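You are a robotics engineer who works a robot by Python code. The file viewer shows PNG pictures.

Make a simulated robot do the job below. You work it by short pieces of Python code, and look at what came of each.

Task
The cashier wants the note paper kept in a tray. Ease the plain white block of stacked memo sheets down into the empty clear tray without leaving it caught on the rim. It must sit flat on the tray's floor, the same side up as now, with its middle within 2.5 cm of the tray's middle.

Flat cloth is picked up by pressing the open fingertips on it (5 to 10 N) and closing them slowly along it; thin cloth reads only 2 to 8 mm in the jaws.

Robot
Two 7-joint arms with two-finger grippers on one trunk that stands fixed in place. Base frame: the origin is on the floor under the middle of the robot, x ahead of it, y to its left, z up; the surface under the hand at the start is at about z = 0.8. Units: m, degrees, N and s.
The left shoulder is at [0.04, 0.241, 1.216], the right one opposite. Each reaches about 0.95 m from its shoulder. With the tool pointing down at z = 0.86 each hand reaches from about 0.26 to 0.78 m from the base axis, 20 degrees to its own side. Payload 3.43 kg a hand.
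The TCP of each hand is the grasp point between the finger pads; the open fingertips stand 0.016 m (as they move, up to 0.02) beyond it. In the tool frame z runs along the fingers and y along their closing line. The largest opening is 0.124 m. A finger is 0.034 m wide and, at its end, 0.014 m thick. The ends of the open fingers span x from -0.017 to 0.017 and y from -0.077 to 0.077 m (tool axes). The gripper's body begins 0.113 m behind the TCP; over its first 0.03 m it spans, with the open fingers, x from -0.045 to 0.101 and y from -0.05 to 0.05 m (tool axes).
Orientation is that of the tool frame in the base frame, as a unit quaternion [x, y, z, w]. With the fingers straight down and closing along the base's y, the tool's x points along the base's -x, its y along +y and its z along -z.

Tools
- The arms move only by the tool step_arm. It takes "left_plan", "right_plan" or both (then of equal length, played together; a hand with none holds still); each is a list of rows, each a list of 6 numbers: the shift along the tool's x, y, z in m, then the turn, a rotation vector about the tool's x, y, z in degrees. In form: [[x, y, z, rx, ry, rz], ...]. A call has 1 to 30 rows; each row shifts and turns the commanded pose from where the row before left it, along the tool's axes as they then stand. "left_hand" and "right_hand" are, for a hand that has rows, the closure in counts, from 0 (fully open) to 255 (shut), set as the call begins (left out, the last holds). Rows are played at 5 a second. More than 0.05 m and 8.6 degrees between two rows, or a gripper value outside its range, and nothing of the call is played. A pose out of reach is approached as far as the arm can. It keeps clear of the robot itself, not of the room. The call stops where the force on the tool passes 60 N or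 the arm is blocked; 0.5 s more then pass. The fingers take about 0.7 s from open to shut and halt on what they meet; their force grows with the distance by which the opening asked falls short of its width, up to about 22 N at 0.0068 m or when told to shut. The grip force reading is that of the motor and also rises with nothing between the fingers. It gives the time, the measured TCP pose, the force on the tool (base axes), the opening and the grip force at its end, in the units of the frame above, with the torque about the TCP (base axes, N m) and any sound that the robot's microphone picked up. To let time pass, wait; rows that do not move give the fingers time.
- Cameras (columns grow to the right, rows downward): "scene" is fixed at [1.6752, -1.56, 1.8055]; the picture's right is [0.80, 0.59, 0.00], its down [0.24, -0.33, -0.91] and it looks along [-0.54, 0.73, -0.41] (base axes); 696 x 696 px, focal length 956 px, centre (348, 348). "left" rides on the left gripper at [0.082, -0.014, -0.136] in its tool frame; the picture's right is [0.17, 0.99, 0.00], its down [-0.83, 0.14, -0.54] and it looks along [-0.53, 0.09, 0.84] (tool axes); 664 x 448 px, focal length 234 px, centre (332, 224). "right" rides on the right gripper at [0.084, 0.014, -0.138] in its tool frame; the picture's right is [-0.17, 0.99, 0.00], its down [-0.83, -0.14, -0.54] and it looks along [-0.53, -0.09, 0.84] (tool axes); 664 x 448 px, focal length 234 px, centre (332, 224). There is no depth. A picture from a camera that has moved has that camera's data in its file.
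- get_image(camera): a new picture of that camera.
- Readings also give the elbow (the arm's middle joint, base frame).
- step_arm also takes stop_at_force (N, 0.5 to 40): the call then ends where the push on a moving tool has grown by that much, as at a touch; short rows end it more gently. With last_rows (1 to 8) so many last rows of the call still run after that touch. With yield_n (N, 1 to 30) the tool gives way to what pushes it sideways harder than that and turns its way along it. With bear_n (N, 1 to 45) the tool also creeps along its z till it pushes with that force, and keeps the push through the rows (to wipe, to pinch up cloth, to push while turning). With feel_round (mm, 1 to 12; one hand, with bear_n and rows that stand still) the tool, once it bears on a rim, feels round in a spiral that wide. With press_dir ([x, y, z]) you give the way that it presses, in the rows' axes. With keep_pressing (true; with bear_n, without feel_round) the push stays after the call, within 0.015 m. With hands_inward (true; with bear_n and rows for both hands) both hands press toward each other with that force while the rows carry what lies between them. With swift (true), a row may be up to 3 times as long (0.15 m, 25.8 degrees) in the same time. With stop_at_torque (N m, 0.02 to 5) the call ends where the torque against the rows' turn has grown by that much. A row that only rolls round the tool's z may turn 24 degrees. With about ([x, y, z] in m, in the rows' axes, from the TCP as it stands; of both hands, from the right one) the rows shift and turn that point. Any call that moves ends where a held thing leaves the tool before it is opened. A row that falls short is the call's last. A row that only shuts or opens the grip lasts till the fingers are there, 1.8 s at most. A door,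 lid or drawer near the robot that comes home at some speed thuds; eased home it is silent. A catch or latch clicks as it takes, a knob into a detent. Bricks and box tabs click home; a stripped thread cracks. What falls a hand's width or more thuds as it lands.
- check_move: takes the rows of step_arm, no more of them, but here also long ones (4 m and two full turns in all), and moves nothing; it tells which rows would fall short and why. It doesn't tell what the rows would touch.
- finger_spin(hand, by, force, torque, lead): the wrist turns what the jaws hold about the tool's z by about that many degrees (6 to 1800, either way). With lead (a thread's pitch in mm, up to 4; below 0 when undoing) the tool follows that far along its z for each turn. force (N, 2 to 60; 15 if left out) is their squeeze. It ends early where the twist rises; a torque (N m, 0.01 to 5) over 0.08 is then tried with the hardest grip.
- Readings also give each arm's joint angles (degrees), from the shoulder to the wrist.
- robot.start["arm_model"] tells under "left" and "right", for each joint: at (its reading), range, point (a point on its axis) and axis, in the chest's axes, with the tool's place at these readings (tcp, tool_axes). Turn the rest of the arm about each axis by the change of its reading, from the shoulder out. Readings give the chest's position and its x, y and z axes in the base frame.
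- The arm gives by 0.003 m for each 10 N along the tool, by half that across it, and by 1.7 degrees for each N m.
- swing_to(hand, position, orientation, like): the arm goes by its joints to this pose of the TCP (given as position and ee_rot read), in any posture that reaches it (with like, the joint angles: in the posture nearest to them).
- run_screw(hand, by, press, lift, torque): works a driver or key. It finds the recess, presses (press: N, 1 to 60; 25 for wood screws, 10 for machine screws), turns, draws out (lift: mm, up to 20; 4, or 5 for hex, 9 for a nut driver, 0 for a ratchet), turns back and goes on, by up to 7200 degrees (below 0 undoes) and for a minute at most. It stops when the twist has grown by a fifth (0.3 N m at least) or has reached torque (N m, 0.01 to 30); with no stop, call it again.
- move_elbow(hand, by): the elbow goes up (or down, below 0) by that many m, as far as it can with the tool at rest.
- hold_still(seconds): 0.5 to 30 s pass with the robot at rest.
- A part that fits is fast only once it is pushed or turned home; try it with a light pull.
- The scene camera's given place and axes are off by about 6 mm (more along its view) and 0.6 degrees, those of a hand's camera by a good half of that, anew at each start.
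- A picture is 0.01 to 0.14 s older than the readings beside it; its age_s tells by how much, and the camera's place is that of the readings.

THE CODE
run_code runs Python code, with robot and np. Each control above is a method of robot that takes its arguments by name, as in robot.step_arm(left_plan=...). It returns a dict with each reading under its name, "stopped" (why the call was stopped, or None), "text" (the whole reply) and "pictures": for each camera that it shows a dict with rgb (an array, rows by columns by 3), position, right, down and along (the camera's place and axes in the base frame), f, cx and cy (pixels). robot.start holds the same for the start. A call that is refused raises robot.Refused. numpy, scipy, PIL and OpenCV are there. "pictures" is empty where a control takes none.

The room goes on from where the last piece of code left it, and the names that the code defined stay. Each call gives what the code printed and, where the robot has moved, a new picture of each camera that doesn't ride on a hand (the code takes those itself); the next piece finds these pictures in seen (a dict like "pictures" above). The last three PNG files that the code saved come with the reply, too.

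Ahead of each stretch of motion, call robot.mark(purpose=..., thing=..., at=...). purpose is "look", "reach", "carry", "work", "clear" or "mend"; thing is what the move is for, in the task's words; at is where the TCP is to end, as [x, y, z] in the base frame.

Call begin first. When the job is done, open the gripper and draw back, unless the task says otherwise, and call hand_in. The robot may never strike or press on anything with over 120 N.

Request:
begin()

```text
The code runs in /workdir/runs/start0.
clock: 0.0
left_position: [0.4352, 0.2297, 1.0071]
left_ee_rot: [0.0, 1.0, 0.0, -0.001]
left_contact_force: [-0.4, -0.8, 0.1]
left_moment: [-0.01, 0.01, 0.0]
left_gripper_width: 0.1239
left_grasp_force: 0.1
left_joint angles: [85.4, 54.2, -78.1, 121.6, 133.9, -121.8, 109.2]
left_elbow: [0.2801, 0.5165, 1.2033]
right_position: [0.3946, -0.1299, 1.0835]
right_ee_rot: [0.0, 1.0, 0.0, 0.0]
right_contact_force: [-0.5, 0.1, 0.7]
right_moment: [0.01, -0.02, -0.01]
right_gripper_width: 0.1238
right_grasp_force: 0.1
right_joint angles: [94.6, 39.3, -75.2, 123.2, -123.4, 128.9, -140.5]
right_elbow: [0.3408, -0.4507, 1.25]
chest position: [-0.0003, 0.0003, 1.2149]
chest axes: [[1.0, 0.0, 0.0], [0.0, 1.0, 0.0], [0.0, 0.0, 1.0]]
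at 0 s; pictures: scene
```

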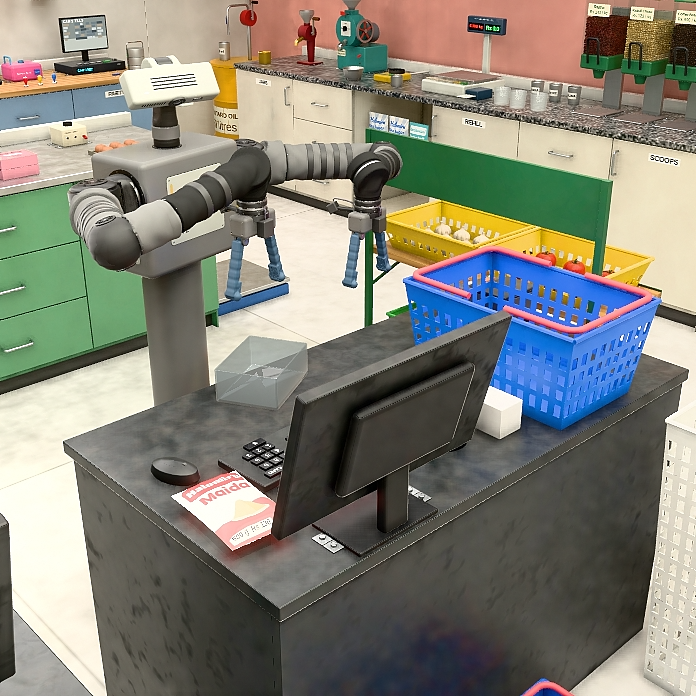

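```python
from PIL import Image
import numpy as np
print(robot.start.keys())
P={}
for c in ['scene','left','right']:
    r=robot.get_image(camera=c)
    p=r['pictures'][c]; P[c]=p
    print(c,{k:v for k,v in p.items() if k!='rgb'})
    im=Image.fromarray(p['rgb'])
    im=im.resize((im.width*2,im.height*2),Image.LANCZOS)
    im.save(f'{c}0.png')
print(robot.start['arm_model'])
```

```text
dict_keys(['stopped', 'text', 'clock', 'left_position', 'left_ee_rot', 'left_contact_force', 'left_moment', 'left_gripper_width', 'left_grasp_force', 'left_joint angles', 'left_elbow', 'right_position', 'right_ee_rot', 'right_contact_force', 'right_moment', 'right_gripper_width', 'right_grasp_force', 'right_joint angles', 'right_elbow', 'chest position', 'chest axes', 'pictures', 'arm_model'])
scene {'position': array([ 1.6752, -1.56  ,  1.8055]), 'right': array([0.8045, 0.594 , 0.    ]), 'down': array([ 0.2436, -0.3299, -0.9121]), 'along': array([-0.5418,  0.7337, -0.41  ]), 'f': 956.1, 'cx': 348.0, 'cy': 348.0, 'age_s': 0.1}
left {'position': array([0.3524, 0.2159, 1.1439]), 'right': array([-1.669e-01,  9.859e-01,  3.000e-04]), 'down': array([0.8291, 0.1402, 0.5412]), 'along': array([ 0.5336,  0.0906, -0.8409]), 'f': 233.7, 'cx': 332.0, 'cy': 224.0, 'age_s': 0.095}
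right {'position': array([ 0.3112, -0.1165,  1.2207]), 'right': array([ 1.663e-01,  9.861e-01, -4.000e-04]), 'down': array([ 0.831 , -0.1399,  0.5384]), 'along': array([ 0.5308, -0.0898, -0.8427]), 'f': 233.7, 'cx': 332.0, 'cy': 224.0, 'age_s': 0.093}
{'left': {'at': [85.4, 54.21, -78.06, 121.56, 133.95, -121.83, 109.22], 'range': [[-66.0, 170.0], [-23.0, 147.0], [-147.0, 147.0], [2.0, 144.0], [-164.0, 164.0], [-164.0, 164.0], [-172.0, 172.0]], 'point': [[0.04, 0.1683, 0.0], [0.04, 0.2412, 0.0], [0.1041, 0.3304, -0.0052], [0.2788, 0.5205, -0.0127], [0.3483, 0.4356, 0.0039], [0.4349, 0.2292, 0.0369], [0.435, 0.2292, -0.0181]], 'axis': [[0.0, -1.0, 0.0], [0.0802, 0.0, 0.9968], [-0.583, -0.8111, 0.0469], [0.0888, -0.121, -0.9887], [-0.3831, 0.9121, -0.146], [-0.8182, 0.2847, 0.4995], [-0.0006, 0.0006, 1.0]], 'slides': [False, False, False, False, False, False, False], 'tcp': [0.4351, 0.2291, -0.2081], 'tool_axes': [[-1.0, -0.0008, -0.0006], [-0.0008, 1.0, -0.0006], [0.0006, -0.0006, -1.0]]}, 'right': {'at': [94.57, 39.32, -75.17, 123.2, -123.4, 128.9, -140.48], 'range': [[-66.0, 170.0], [-23.0, 147.0], [-147.0, 147.0], [2.0, 144.0], [-164.0, 164.0], [-164.0, 164.0], [-172.0, 172.0]], 'point': [[0.04, -0.1684, 0.0], [0.04, -0.2413, 0.0], [0.1247, -0.3109, 0.0068], [0.3409, -0.45, 0.0321], [0.3788, -0.3502, 0.0624], [0.395, -0.1301, 0.1123], [0.395, -0.1301, 0.0573]], 'axis': [[0.0, -1.0, 0.0], [0.0797, 0.0, -0.9968], [0.7712, -0.6336, 0.0617], [-0.2387, -0.1981, 0.9507], [0.0716, 0.9727, 0.2206], [-0.5505, 0.6682, -0.5004], [0.0003, -0.0001, -1.0]], 'slides': [False, False, False, False, False, False, False], 'tcp': [0.3951, -0.1301, -0.1327], 'tool_axes': [[-1.0, 0.0005, -0.0003], [0.0005, 1.0, -0.0001], [0.0003, -0.0001, -1.0]]}}
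at 0 s; pictures: scene0.png, left0.png, right0.png
```

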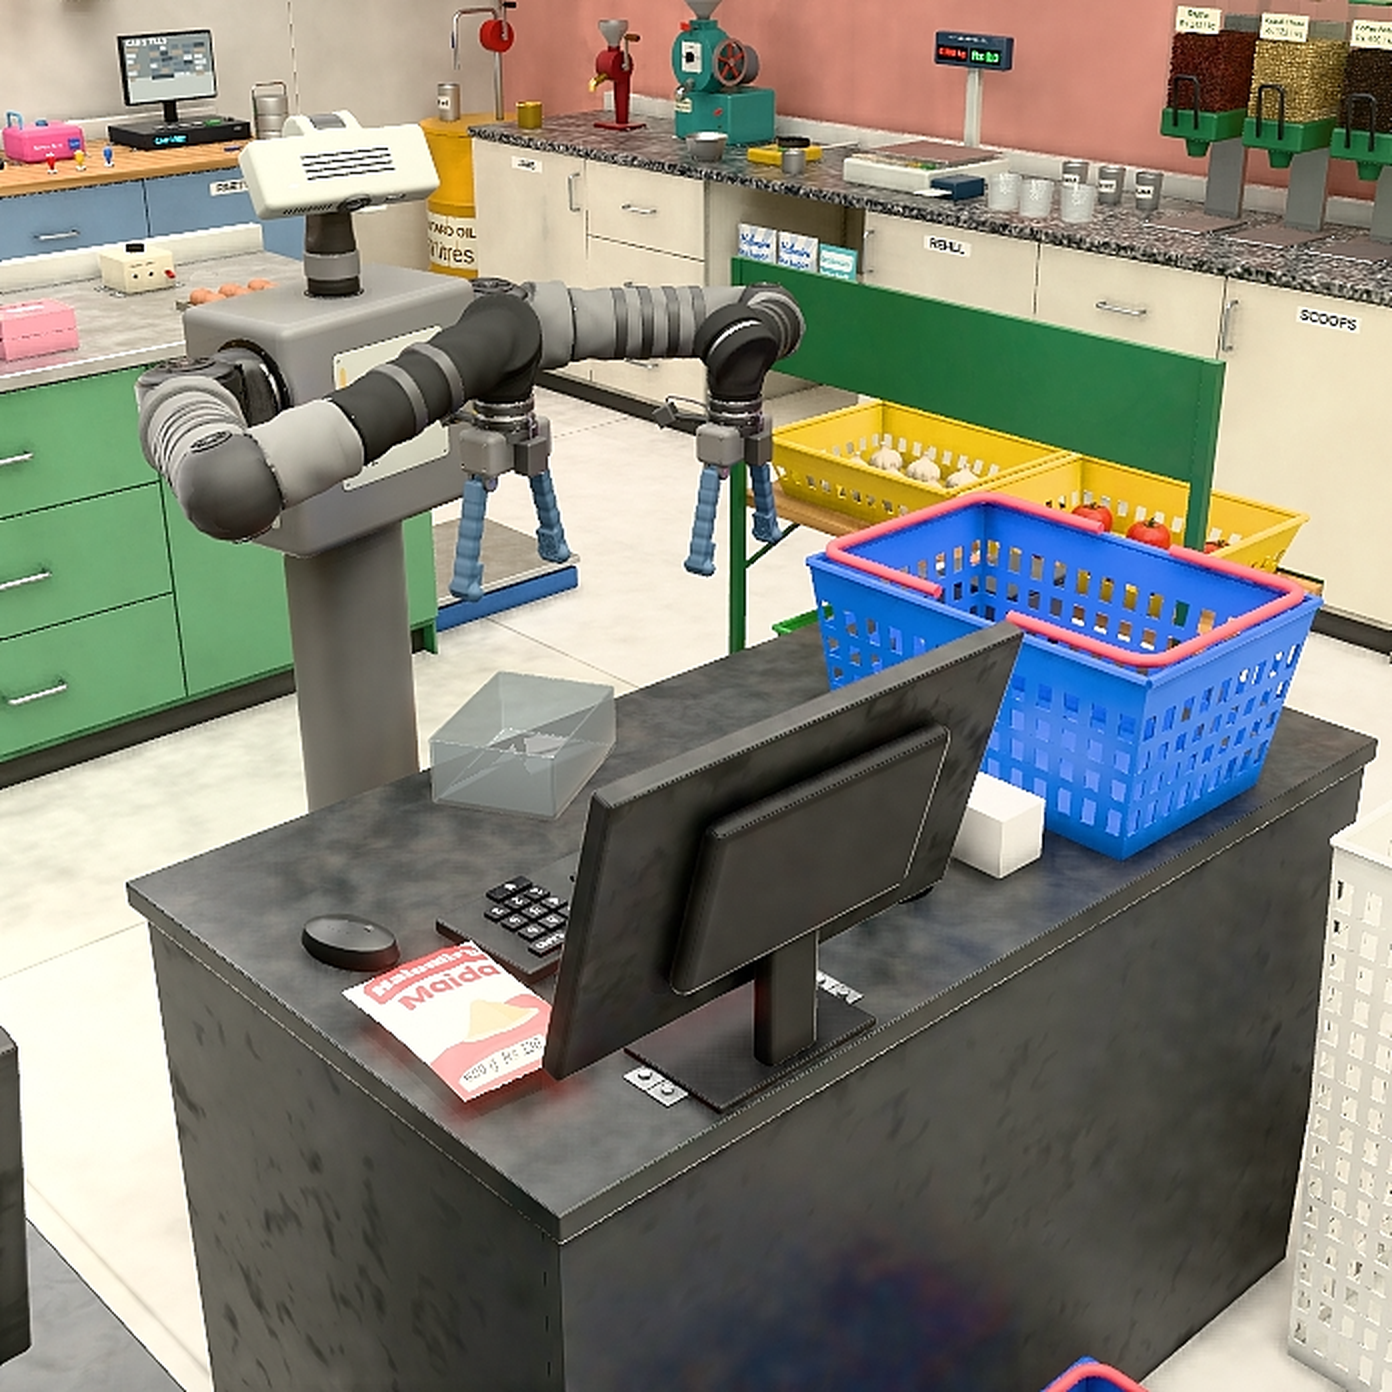

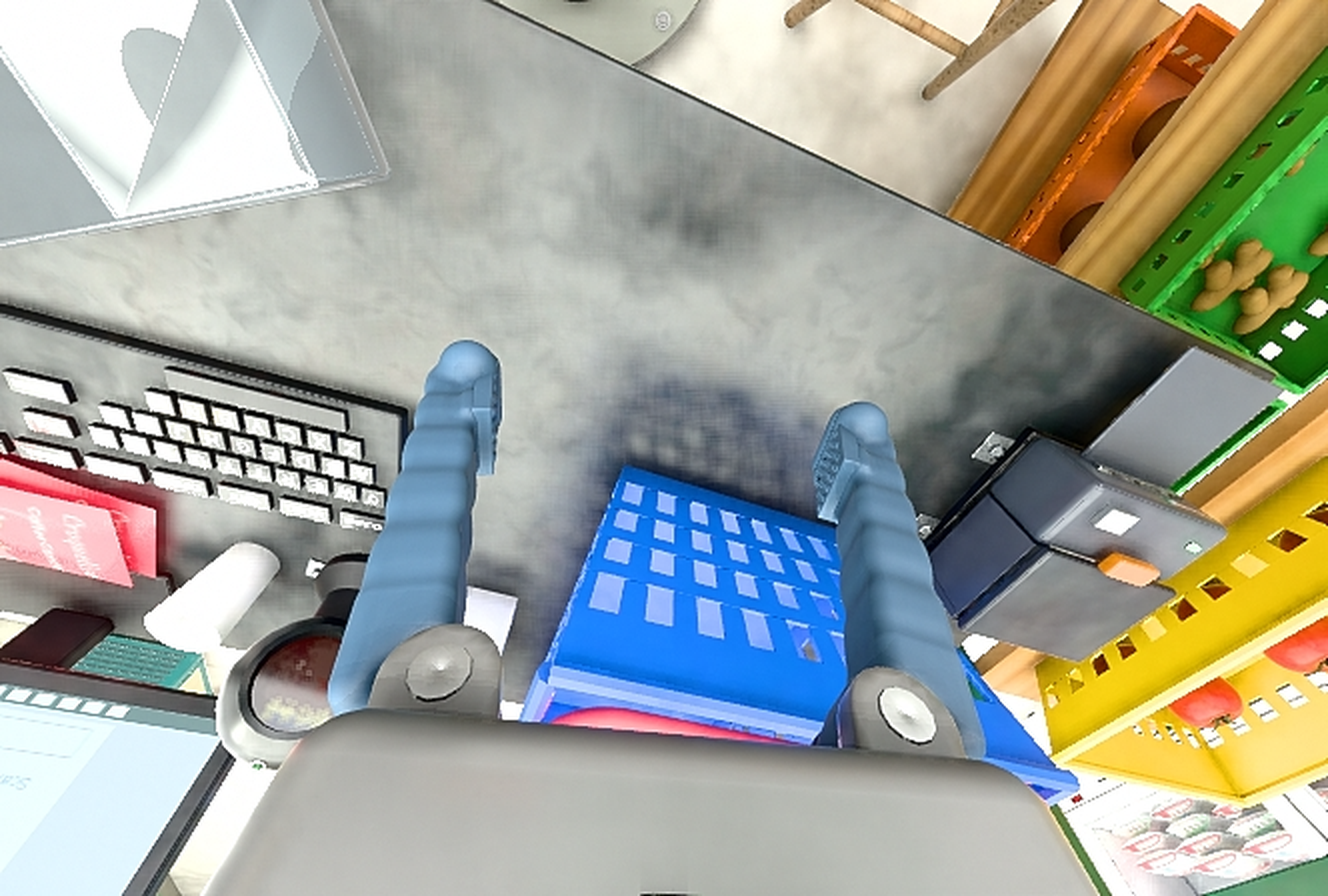

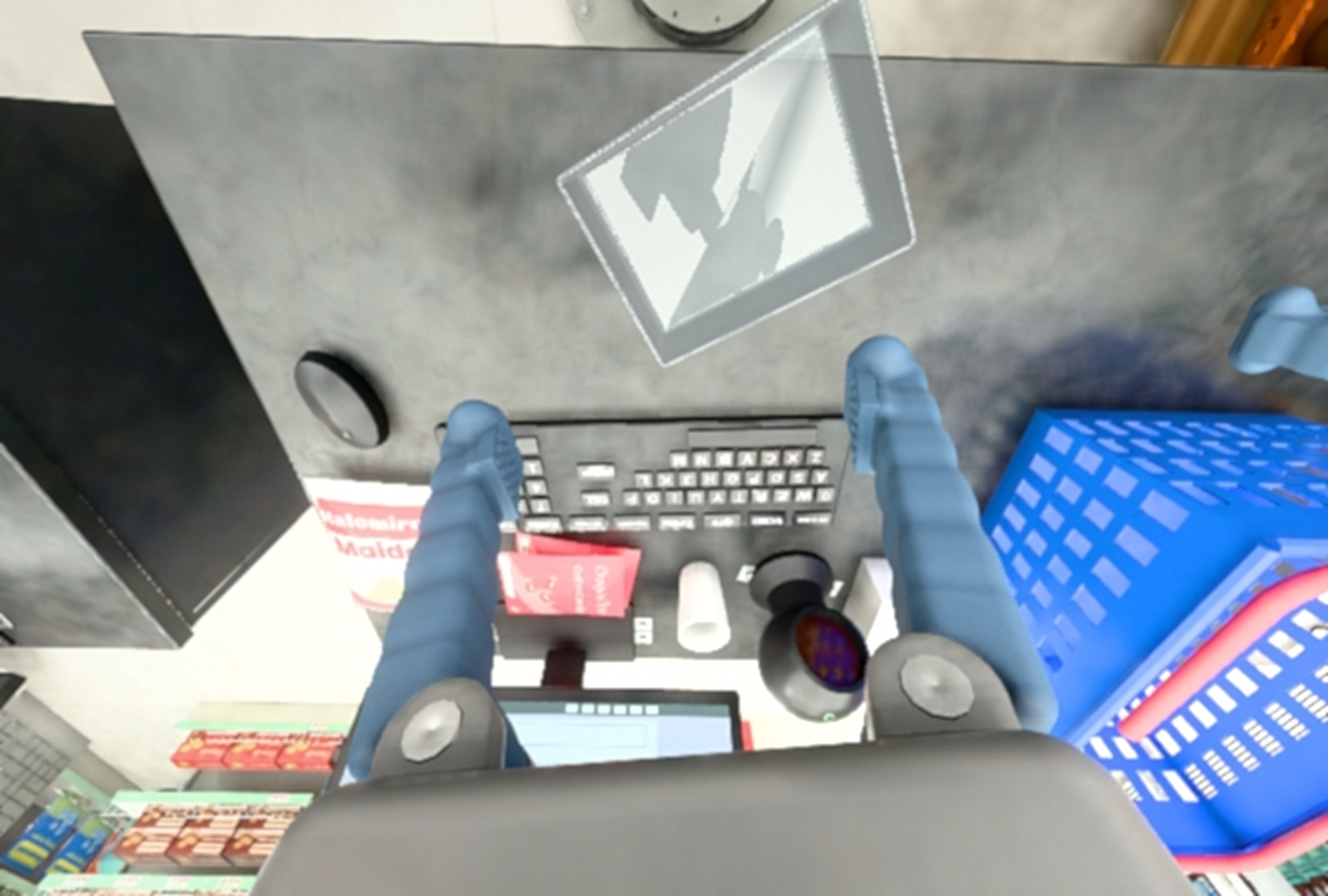

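```python
def crop(p,box,s,name,grid=None):
    im=Image.fromarray(p['rgb']).crop(box)
    im=im.resize((im.width*s,im.height*s),Image.BICUBIC)
    if grid:
        from PIL import ImageDraw
        d=ImageDraw.Draw(im)
        for x in range((box[0]//grid+1)*grid,box[2],grid):
            d.line([((x-box[0])*s,0),((x-box[0])*s,8)],fill=(255,0,0)); d.text(((x-box[0])*s+2,8),str(x),fill=(255,0,0))
        for y in range((box[1]//grid+1)*grid,box[3],grid):
            d.line([(0,(y-box[1])*s),(8,(y-box[1])*s)],fill=(255,0,0)); d.text((10,(y-box[1])*s-4),str(y),fill=(255,0,0))
    im.save(name)
def ray(p,u,v):
    d=p['along']+p['right']*(u-p['cx'])/p['f']+p['down']*(v-p['cy'])/p['f']
    return p['position'],d/np.linalg.norm(d)
def onz(p,u,v,z):
    o,d=ray(p,u,v); return o+d*(z-o[2])/d[2]
def proj(p,X):
    q=np.array(X)-p['position']; w=q@p['along']
    return np.array([p['cx']+p['f']*(q@p['right'])/w,p['cy']+p['f']*(q@p['down'])/w])
def tri(*obs):
    A=np.zeros((3,3));b=np.zeros(3)
    for p,u,v in obs:
        o,d=ray(p,u,v);M=np.eye(3)-np.outer(d,d);A+=M;b+=M@o
    X=np.linalg.solve(A,b)
    return X,[np.round(proj(p,X)-[u,v],1) for p,u,v in obs]
np.set_printoptions(precision=4,suppress=True)
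crop(P['scene'],(440,360,560,470),10,'a.png',10)
crop(P['scene'],(200,320,330,425),10,'b.png',10)
crop(P['right'],(265,0,475,195),6,'c.png',10)
```

```text
at 0 s; pictures: a.png, b.png, c.png
```

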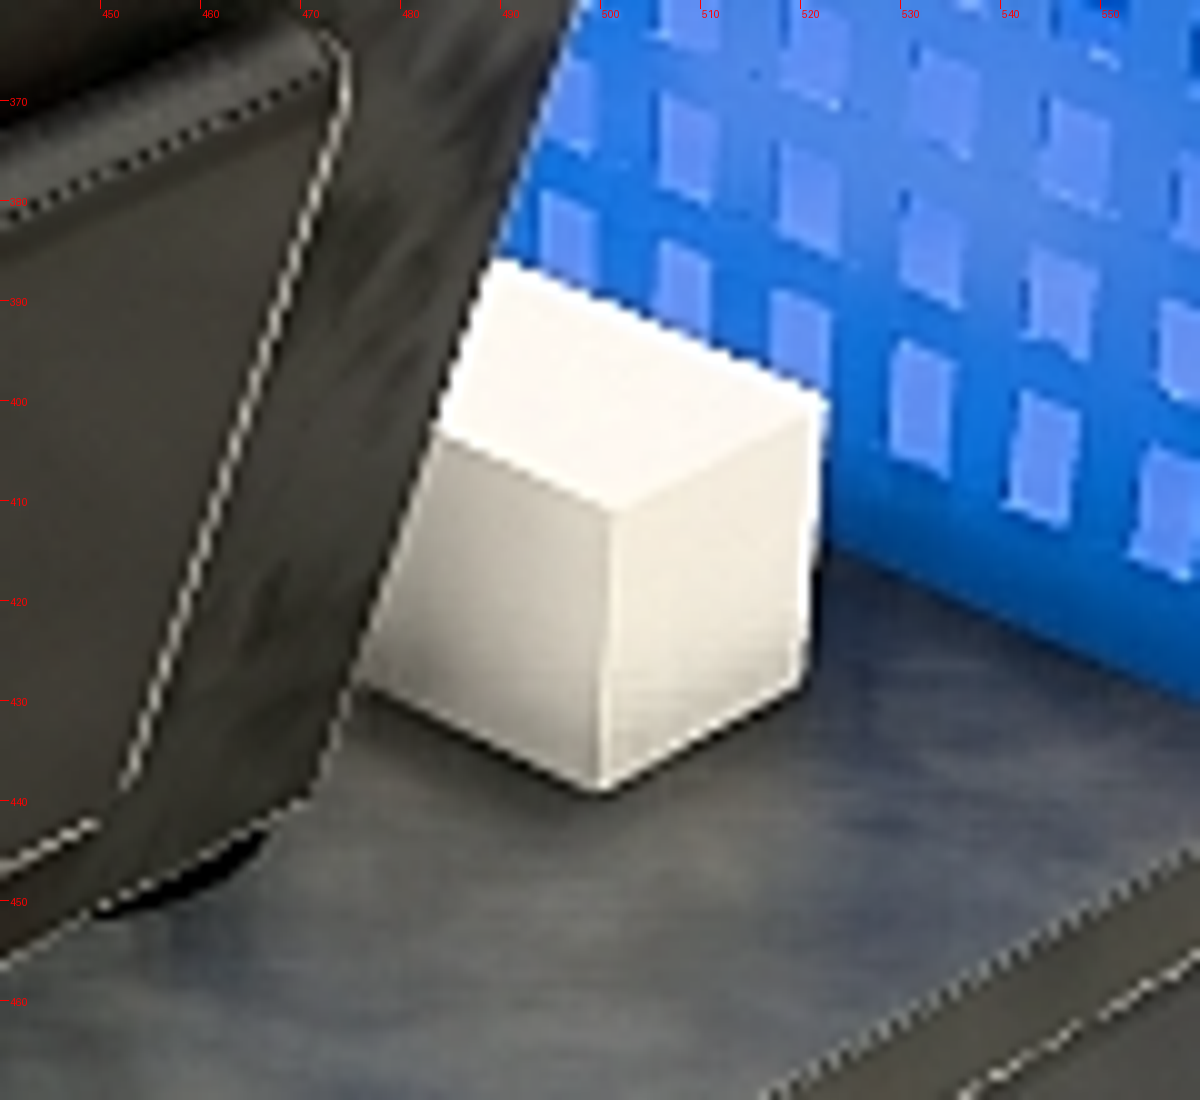

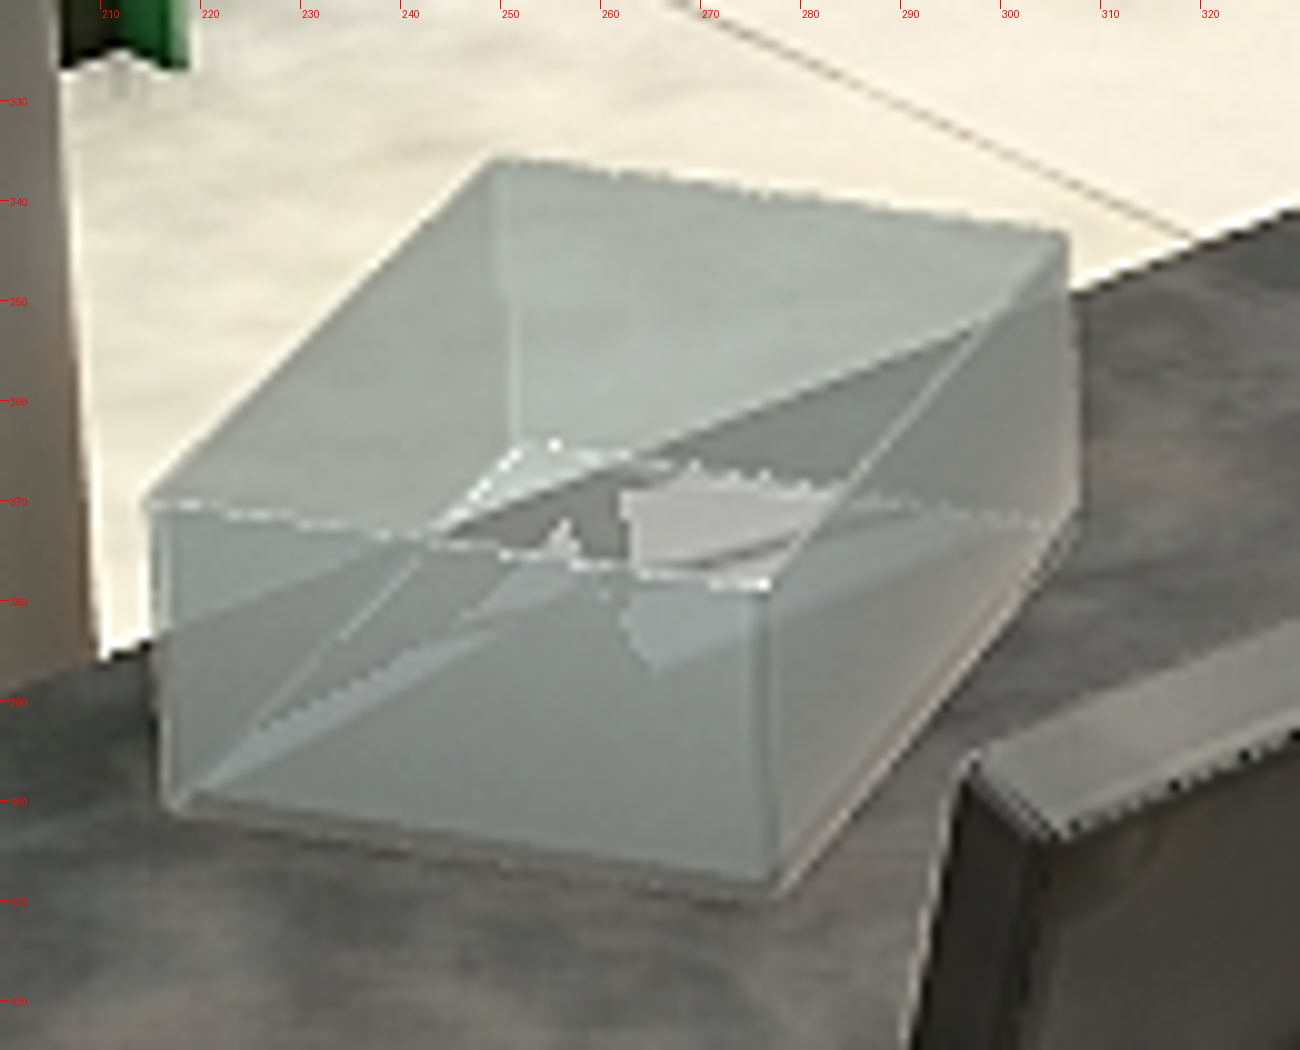

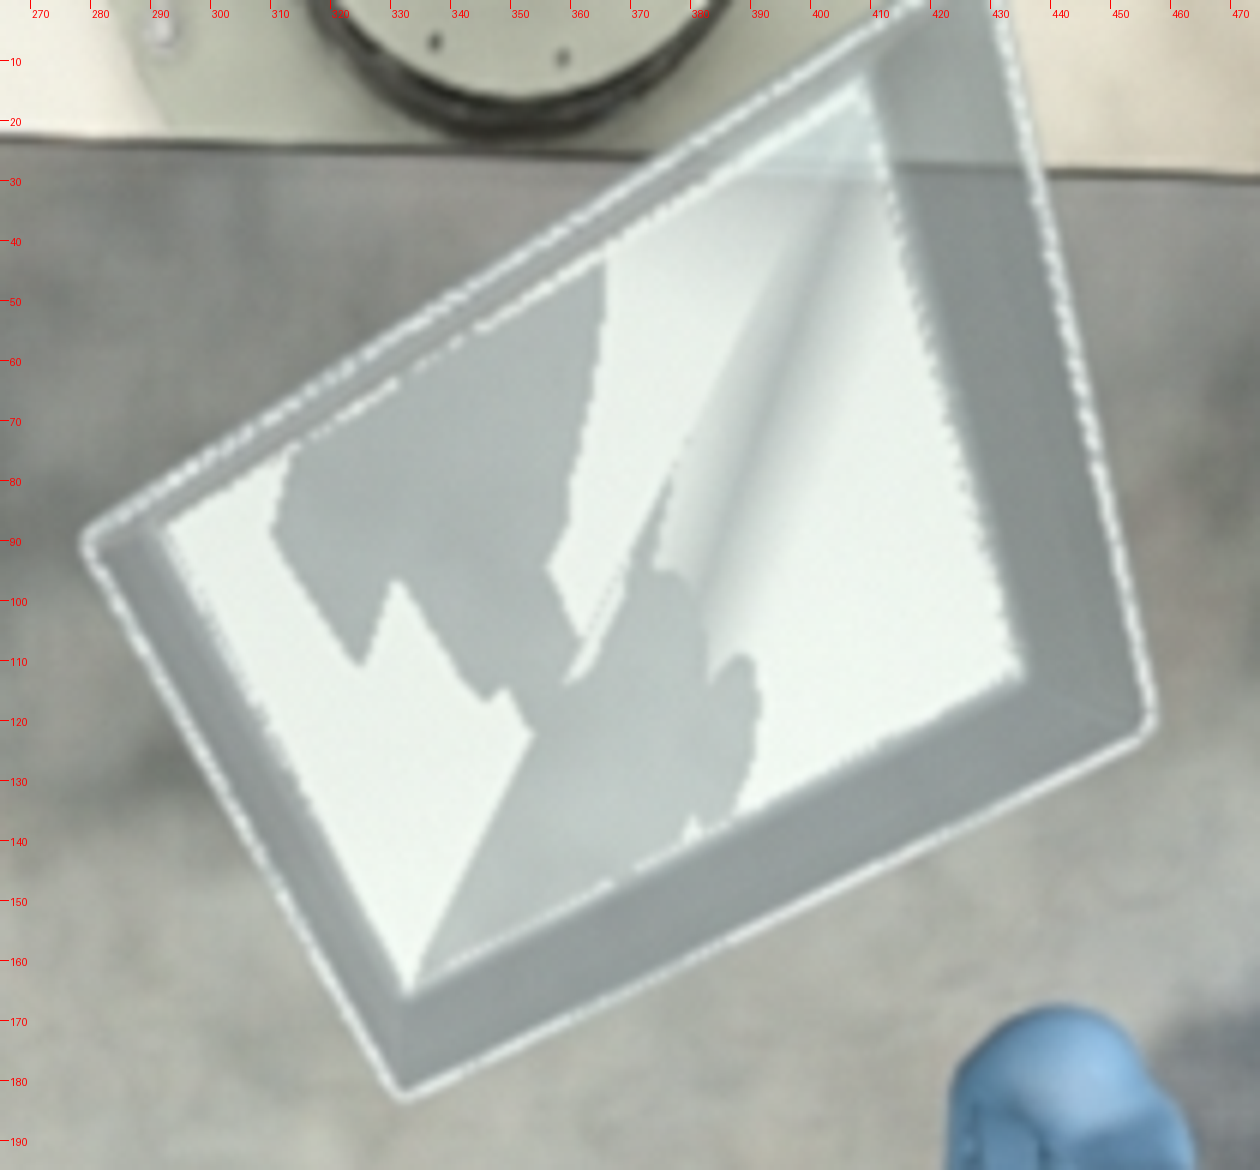

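```python
S,L,R=P['scene'],P['left'],P['right']
print('tray rim corners')
print('A(-x,-y)',tri((S,214.7,370),(R,279,90)))
print('B(+x,-y)',tri((S,276.5,378.3),(R,332,183)))
print('C(+x,+y)',tri((S,306.5,343.3),(R,457,121),(L,194,88)))
print('floor A',tri((S,218,399.5),(R,292,87)))
print('floor B',tri((S,276.5,408),(R,333,166)))
print('floor C',tri((S,306.5,372.5),(R,435.5,112.5),(L,158.5,93)))
print('floor D',tri((S,252,364.3),(R,408.5,12.5)))
print('table corner', tri((S,63.5,441.5),(R,41.5,16)))
for z in [0.8]:
    print('block bottom',onz(S,500,439.5,z),onz(S,520.5,428.5,z),onz(S,476,428,z))
for z in [0.85,0.86,0.87]:
    print(z,'block top',onz(S,501.3,411,z),onz(S,522.5,400,z),onz(S,489.5,385.7,z))
crop(L,(100,250,340,400),6,'a.png',10)
crop(R,(320,250,520,390),7,'b.png',10)
crop(L,(0,0,220,130),6,'c.png',10)
```

```text
tray rim corners
A(-x,-y) (array([ 0.3086, -0.1902,  0.8909]), [array([4.5, 0.3]), array([-7.2, -5.8])])
B(+x,-y) (array([ 0.4418, -0.1431,  0.8931]), [array([ 2.3, -0.8]), array([-2.9, -2.1])])
C(+x,+y) (array([0.382 , 0.0575, 0.8735]), [array([8. , 5.3]), array([ 11.3, -10.2]), array([-26.7, -11.1])])
floor A (array([ 0.3089, -0.1853,  0.8159]), [array([4.6, 0.1]), array([-6., -5.])])
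floor B (array([ 0.4399, -0.1422,  0.8194]), [array([ 2.9, -0.8]), array([-3.2, -2.3])])
floor C (array([0.3926, 0.0227, 0.832 ]), [array([ 2.6, -1.9]), array([-5. ,  6.4]), array([  0.3, -11.7])])
floor D (array([ 0.2566, -0.0155,  0.8265]), [array([ 3.1, -0.6]), array([-4.5, -4.4])])
table corner (array([ 0.169 , -0.5062,  0.8006]), [array([4.6, 3. ]), array([-13.5,  -8. ])])
block bottom [0.8854 0.0506 0.8   ] [0.8983 0.1195 0.8   ] [0.8198 0.0643 0.8   ]
0.85 block top [0.8688 0.0807 0.85  ] [0.8816 0.1534 0.85  ] [0.79   0.1725 0.85  ]
0.86 block top [0.8772 0.0635 0.86  ] [0.8899 0.1355 0.86  ] [0.7993 0.1543 0.86  ]
0.87 block top [0.8857 0.0463 0.87  ] [0.8982 0.1175 0.87  ] [0.8086 0.1362 0.87  ]
at 0 s; pictures: a.png, b.png, c.png
```

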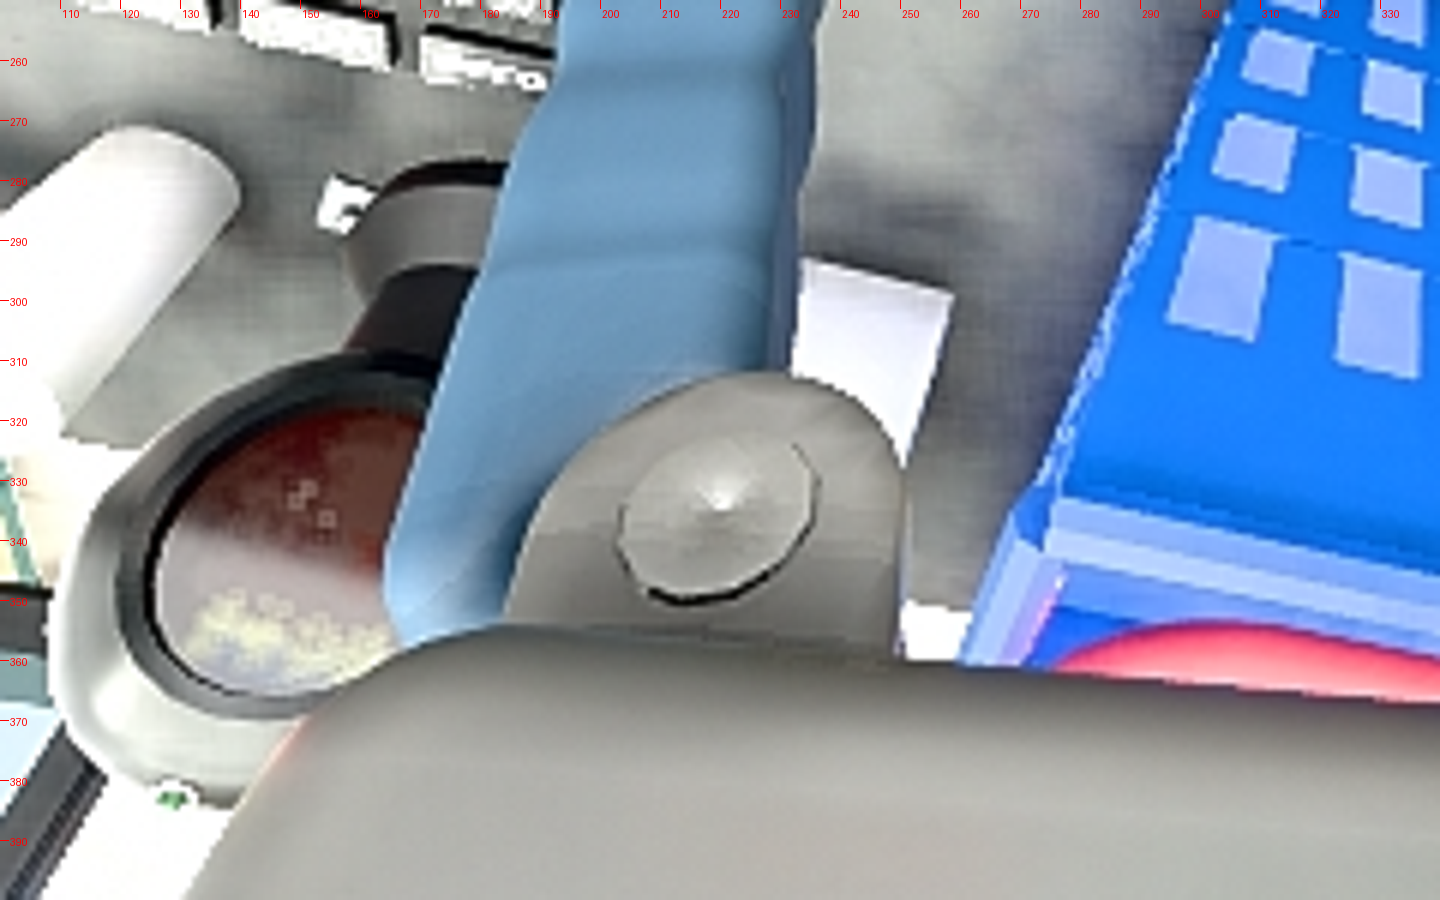

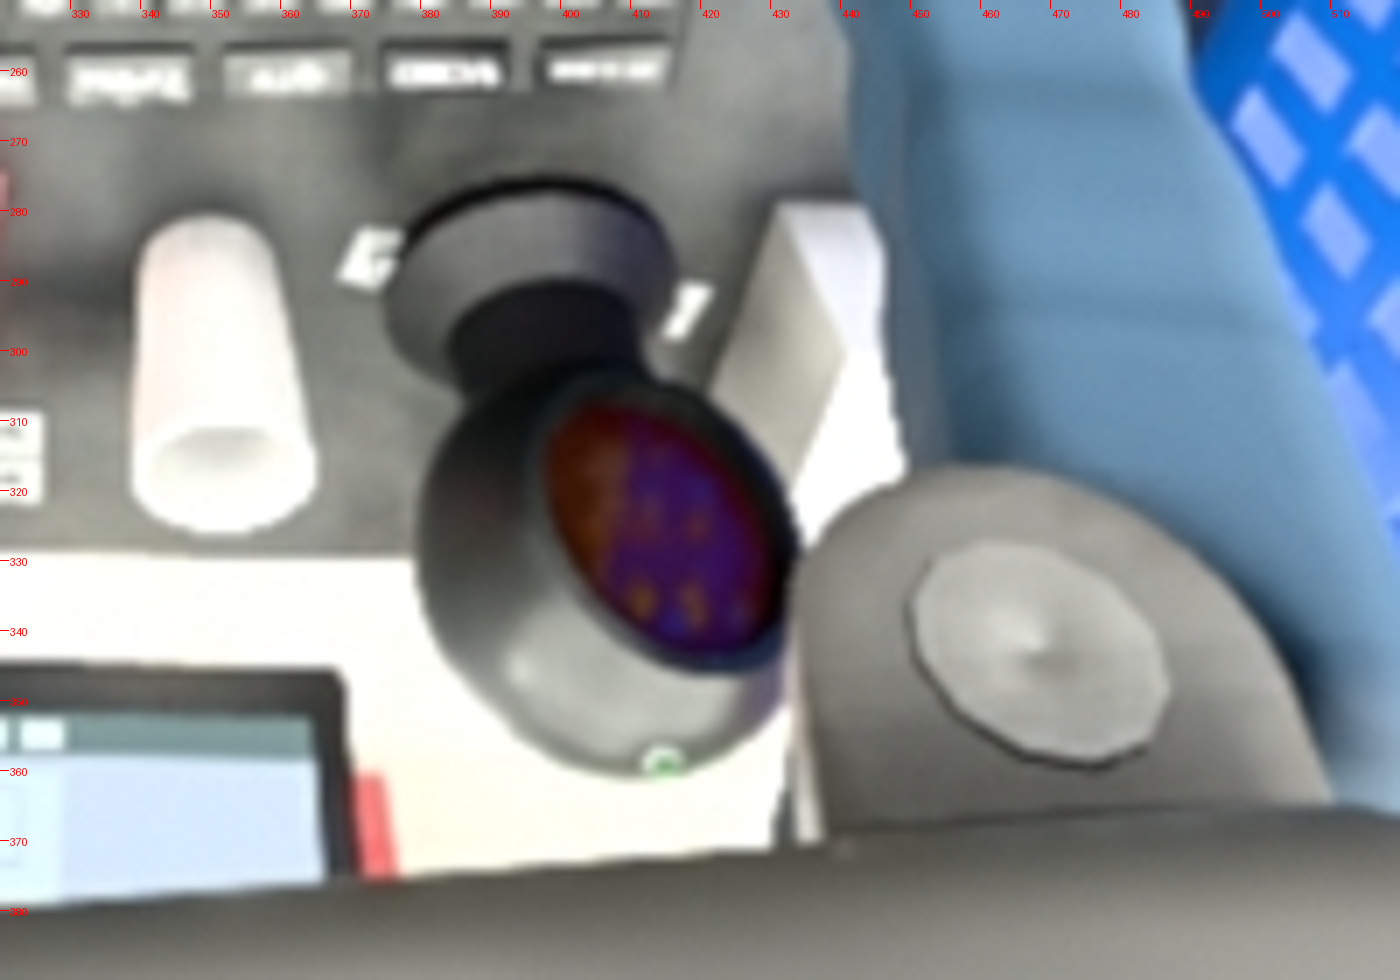

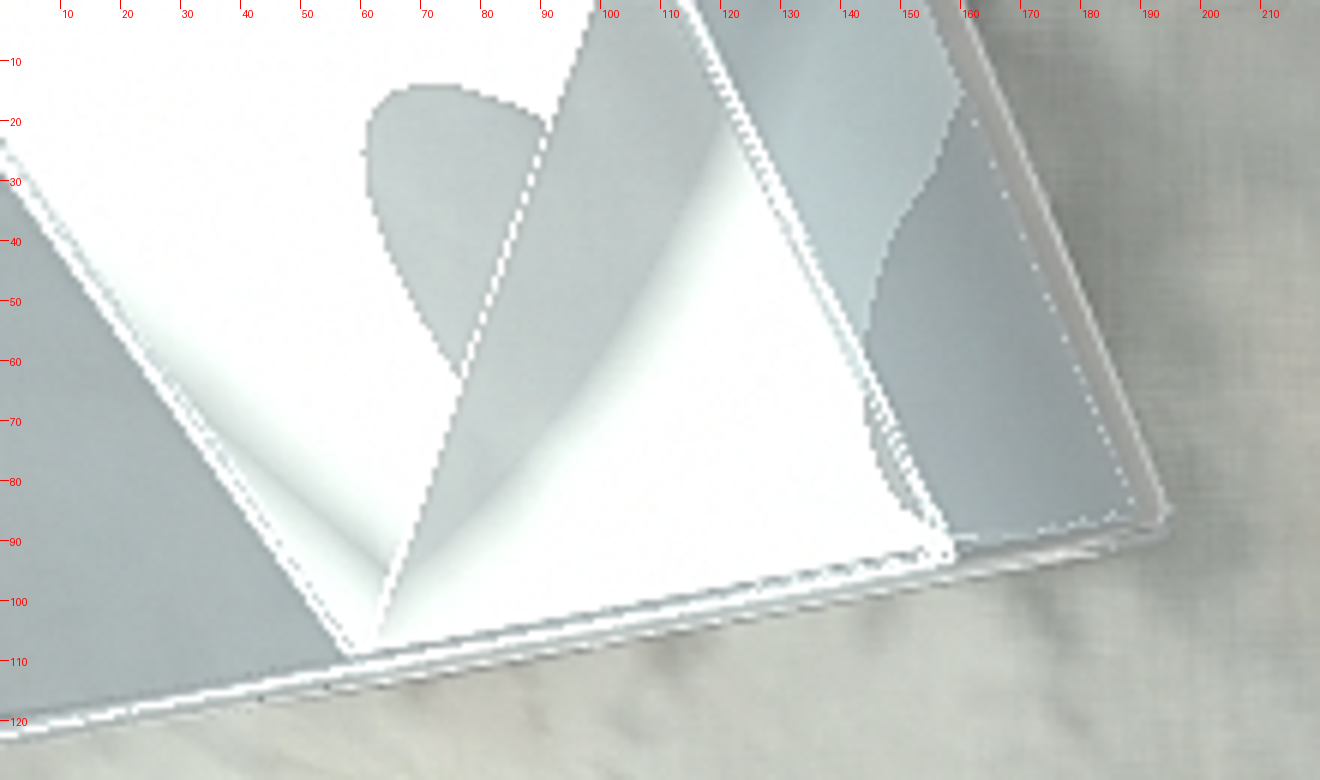

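```python
from PIL import ImageDraw
lp=np.array(robot.start['left_position']);rp=np.array(robot.start['right_position'])
for n,p in (('l',lp),('r',rp)):
    for s in (-1,1):
        print(n,s,proj(S,p+[0,s*0.07,-0.016]),proj(S,p+[0,s*0.07,0]), proj(R,p+[0,s*0.07,-0.016]),proj(L,p+[0,s*0.07,-0.016]))
crop(S,(205,190,410,310),7,'a.png',10)
crop(S,(390,230,696,440),5,'b.png',10)
crop(R,(480,130,664,448),4,'c.png',10)
```

```text
l -1 [358.0868 294.6271] [358.1161 288.3009] [624.0736 164.9891] [235.3951 193.4241]
l 1 [391.1951 278.3094] [391.315  272.2129] [785.996  141.0213] [421.134  221.0219]
r -1 [241.4058 306.0411] [241.054  298.8832] [243.7324 222.0491] [-1653.1557   -83.791 ]
r 1 [284.5422 287.0388] [284.343 280.173] [428.853  194.7044] [-723.3912   53.6603]
at 0 s; pictures: a.png, b.png, c.png
```

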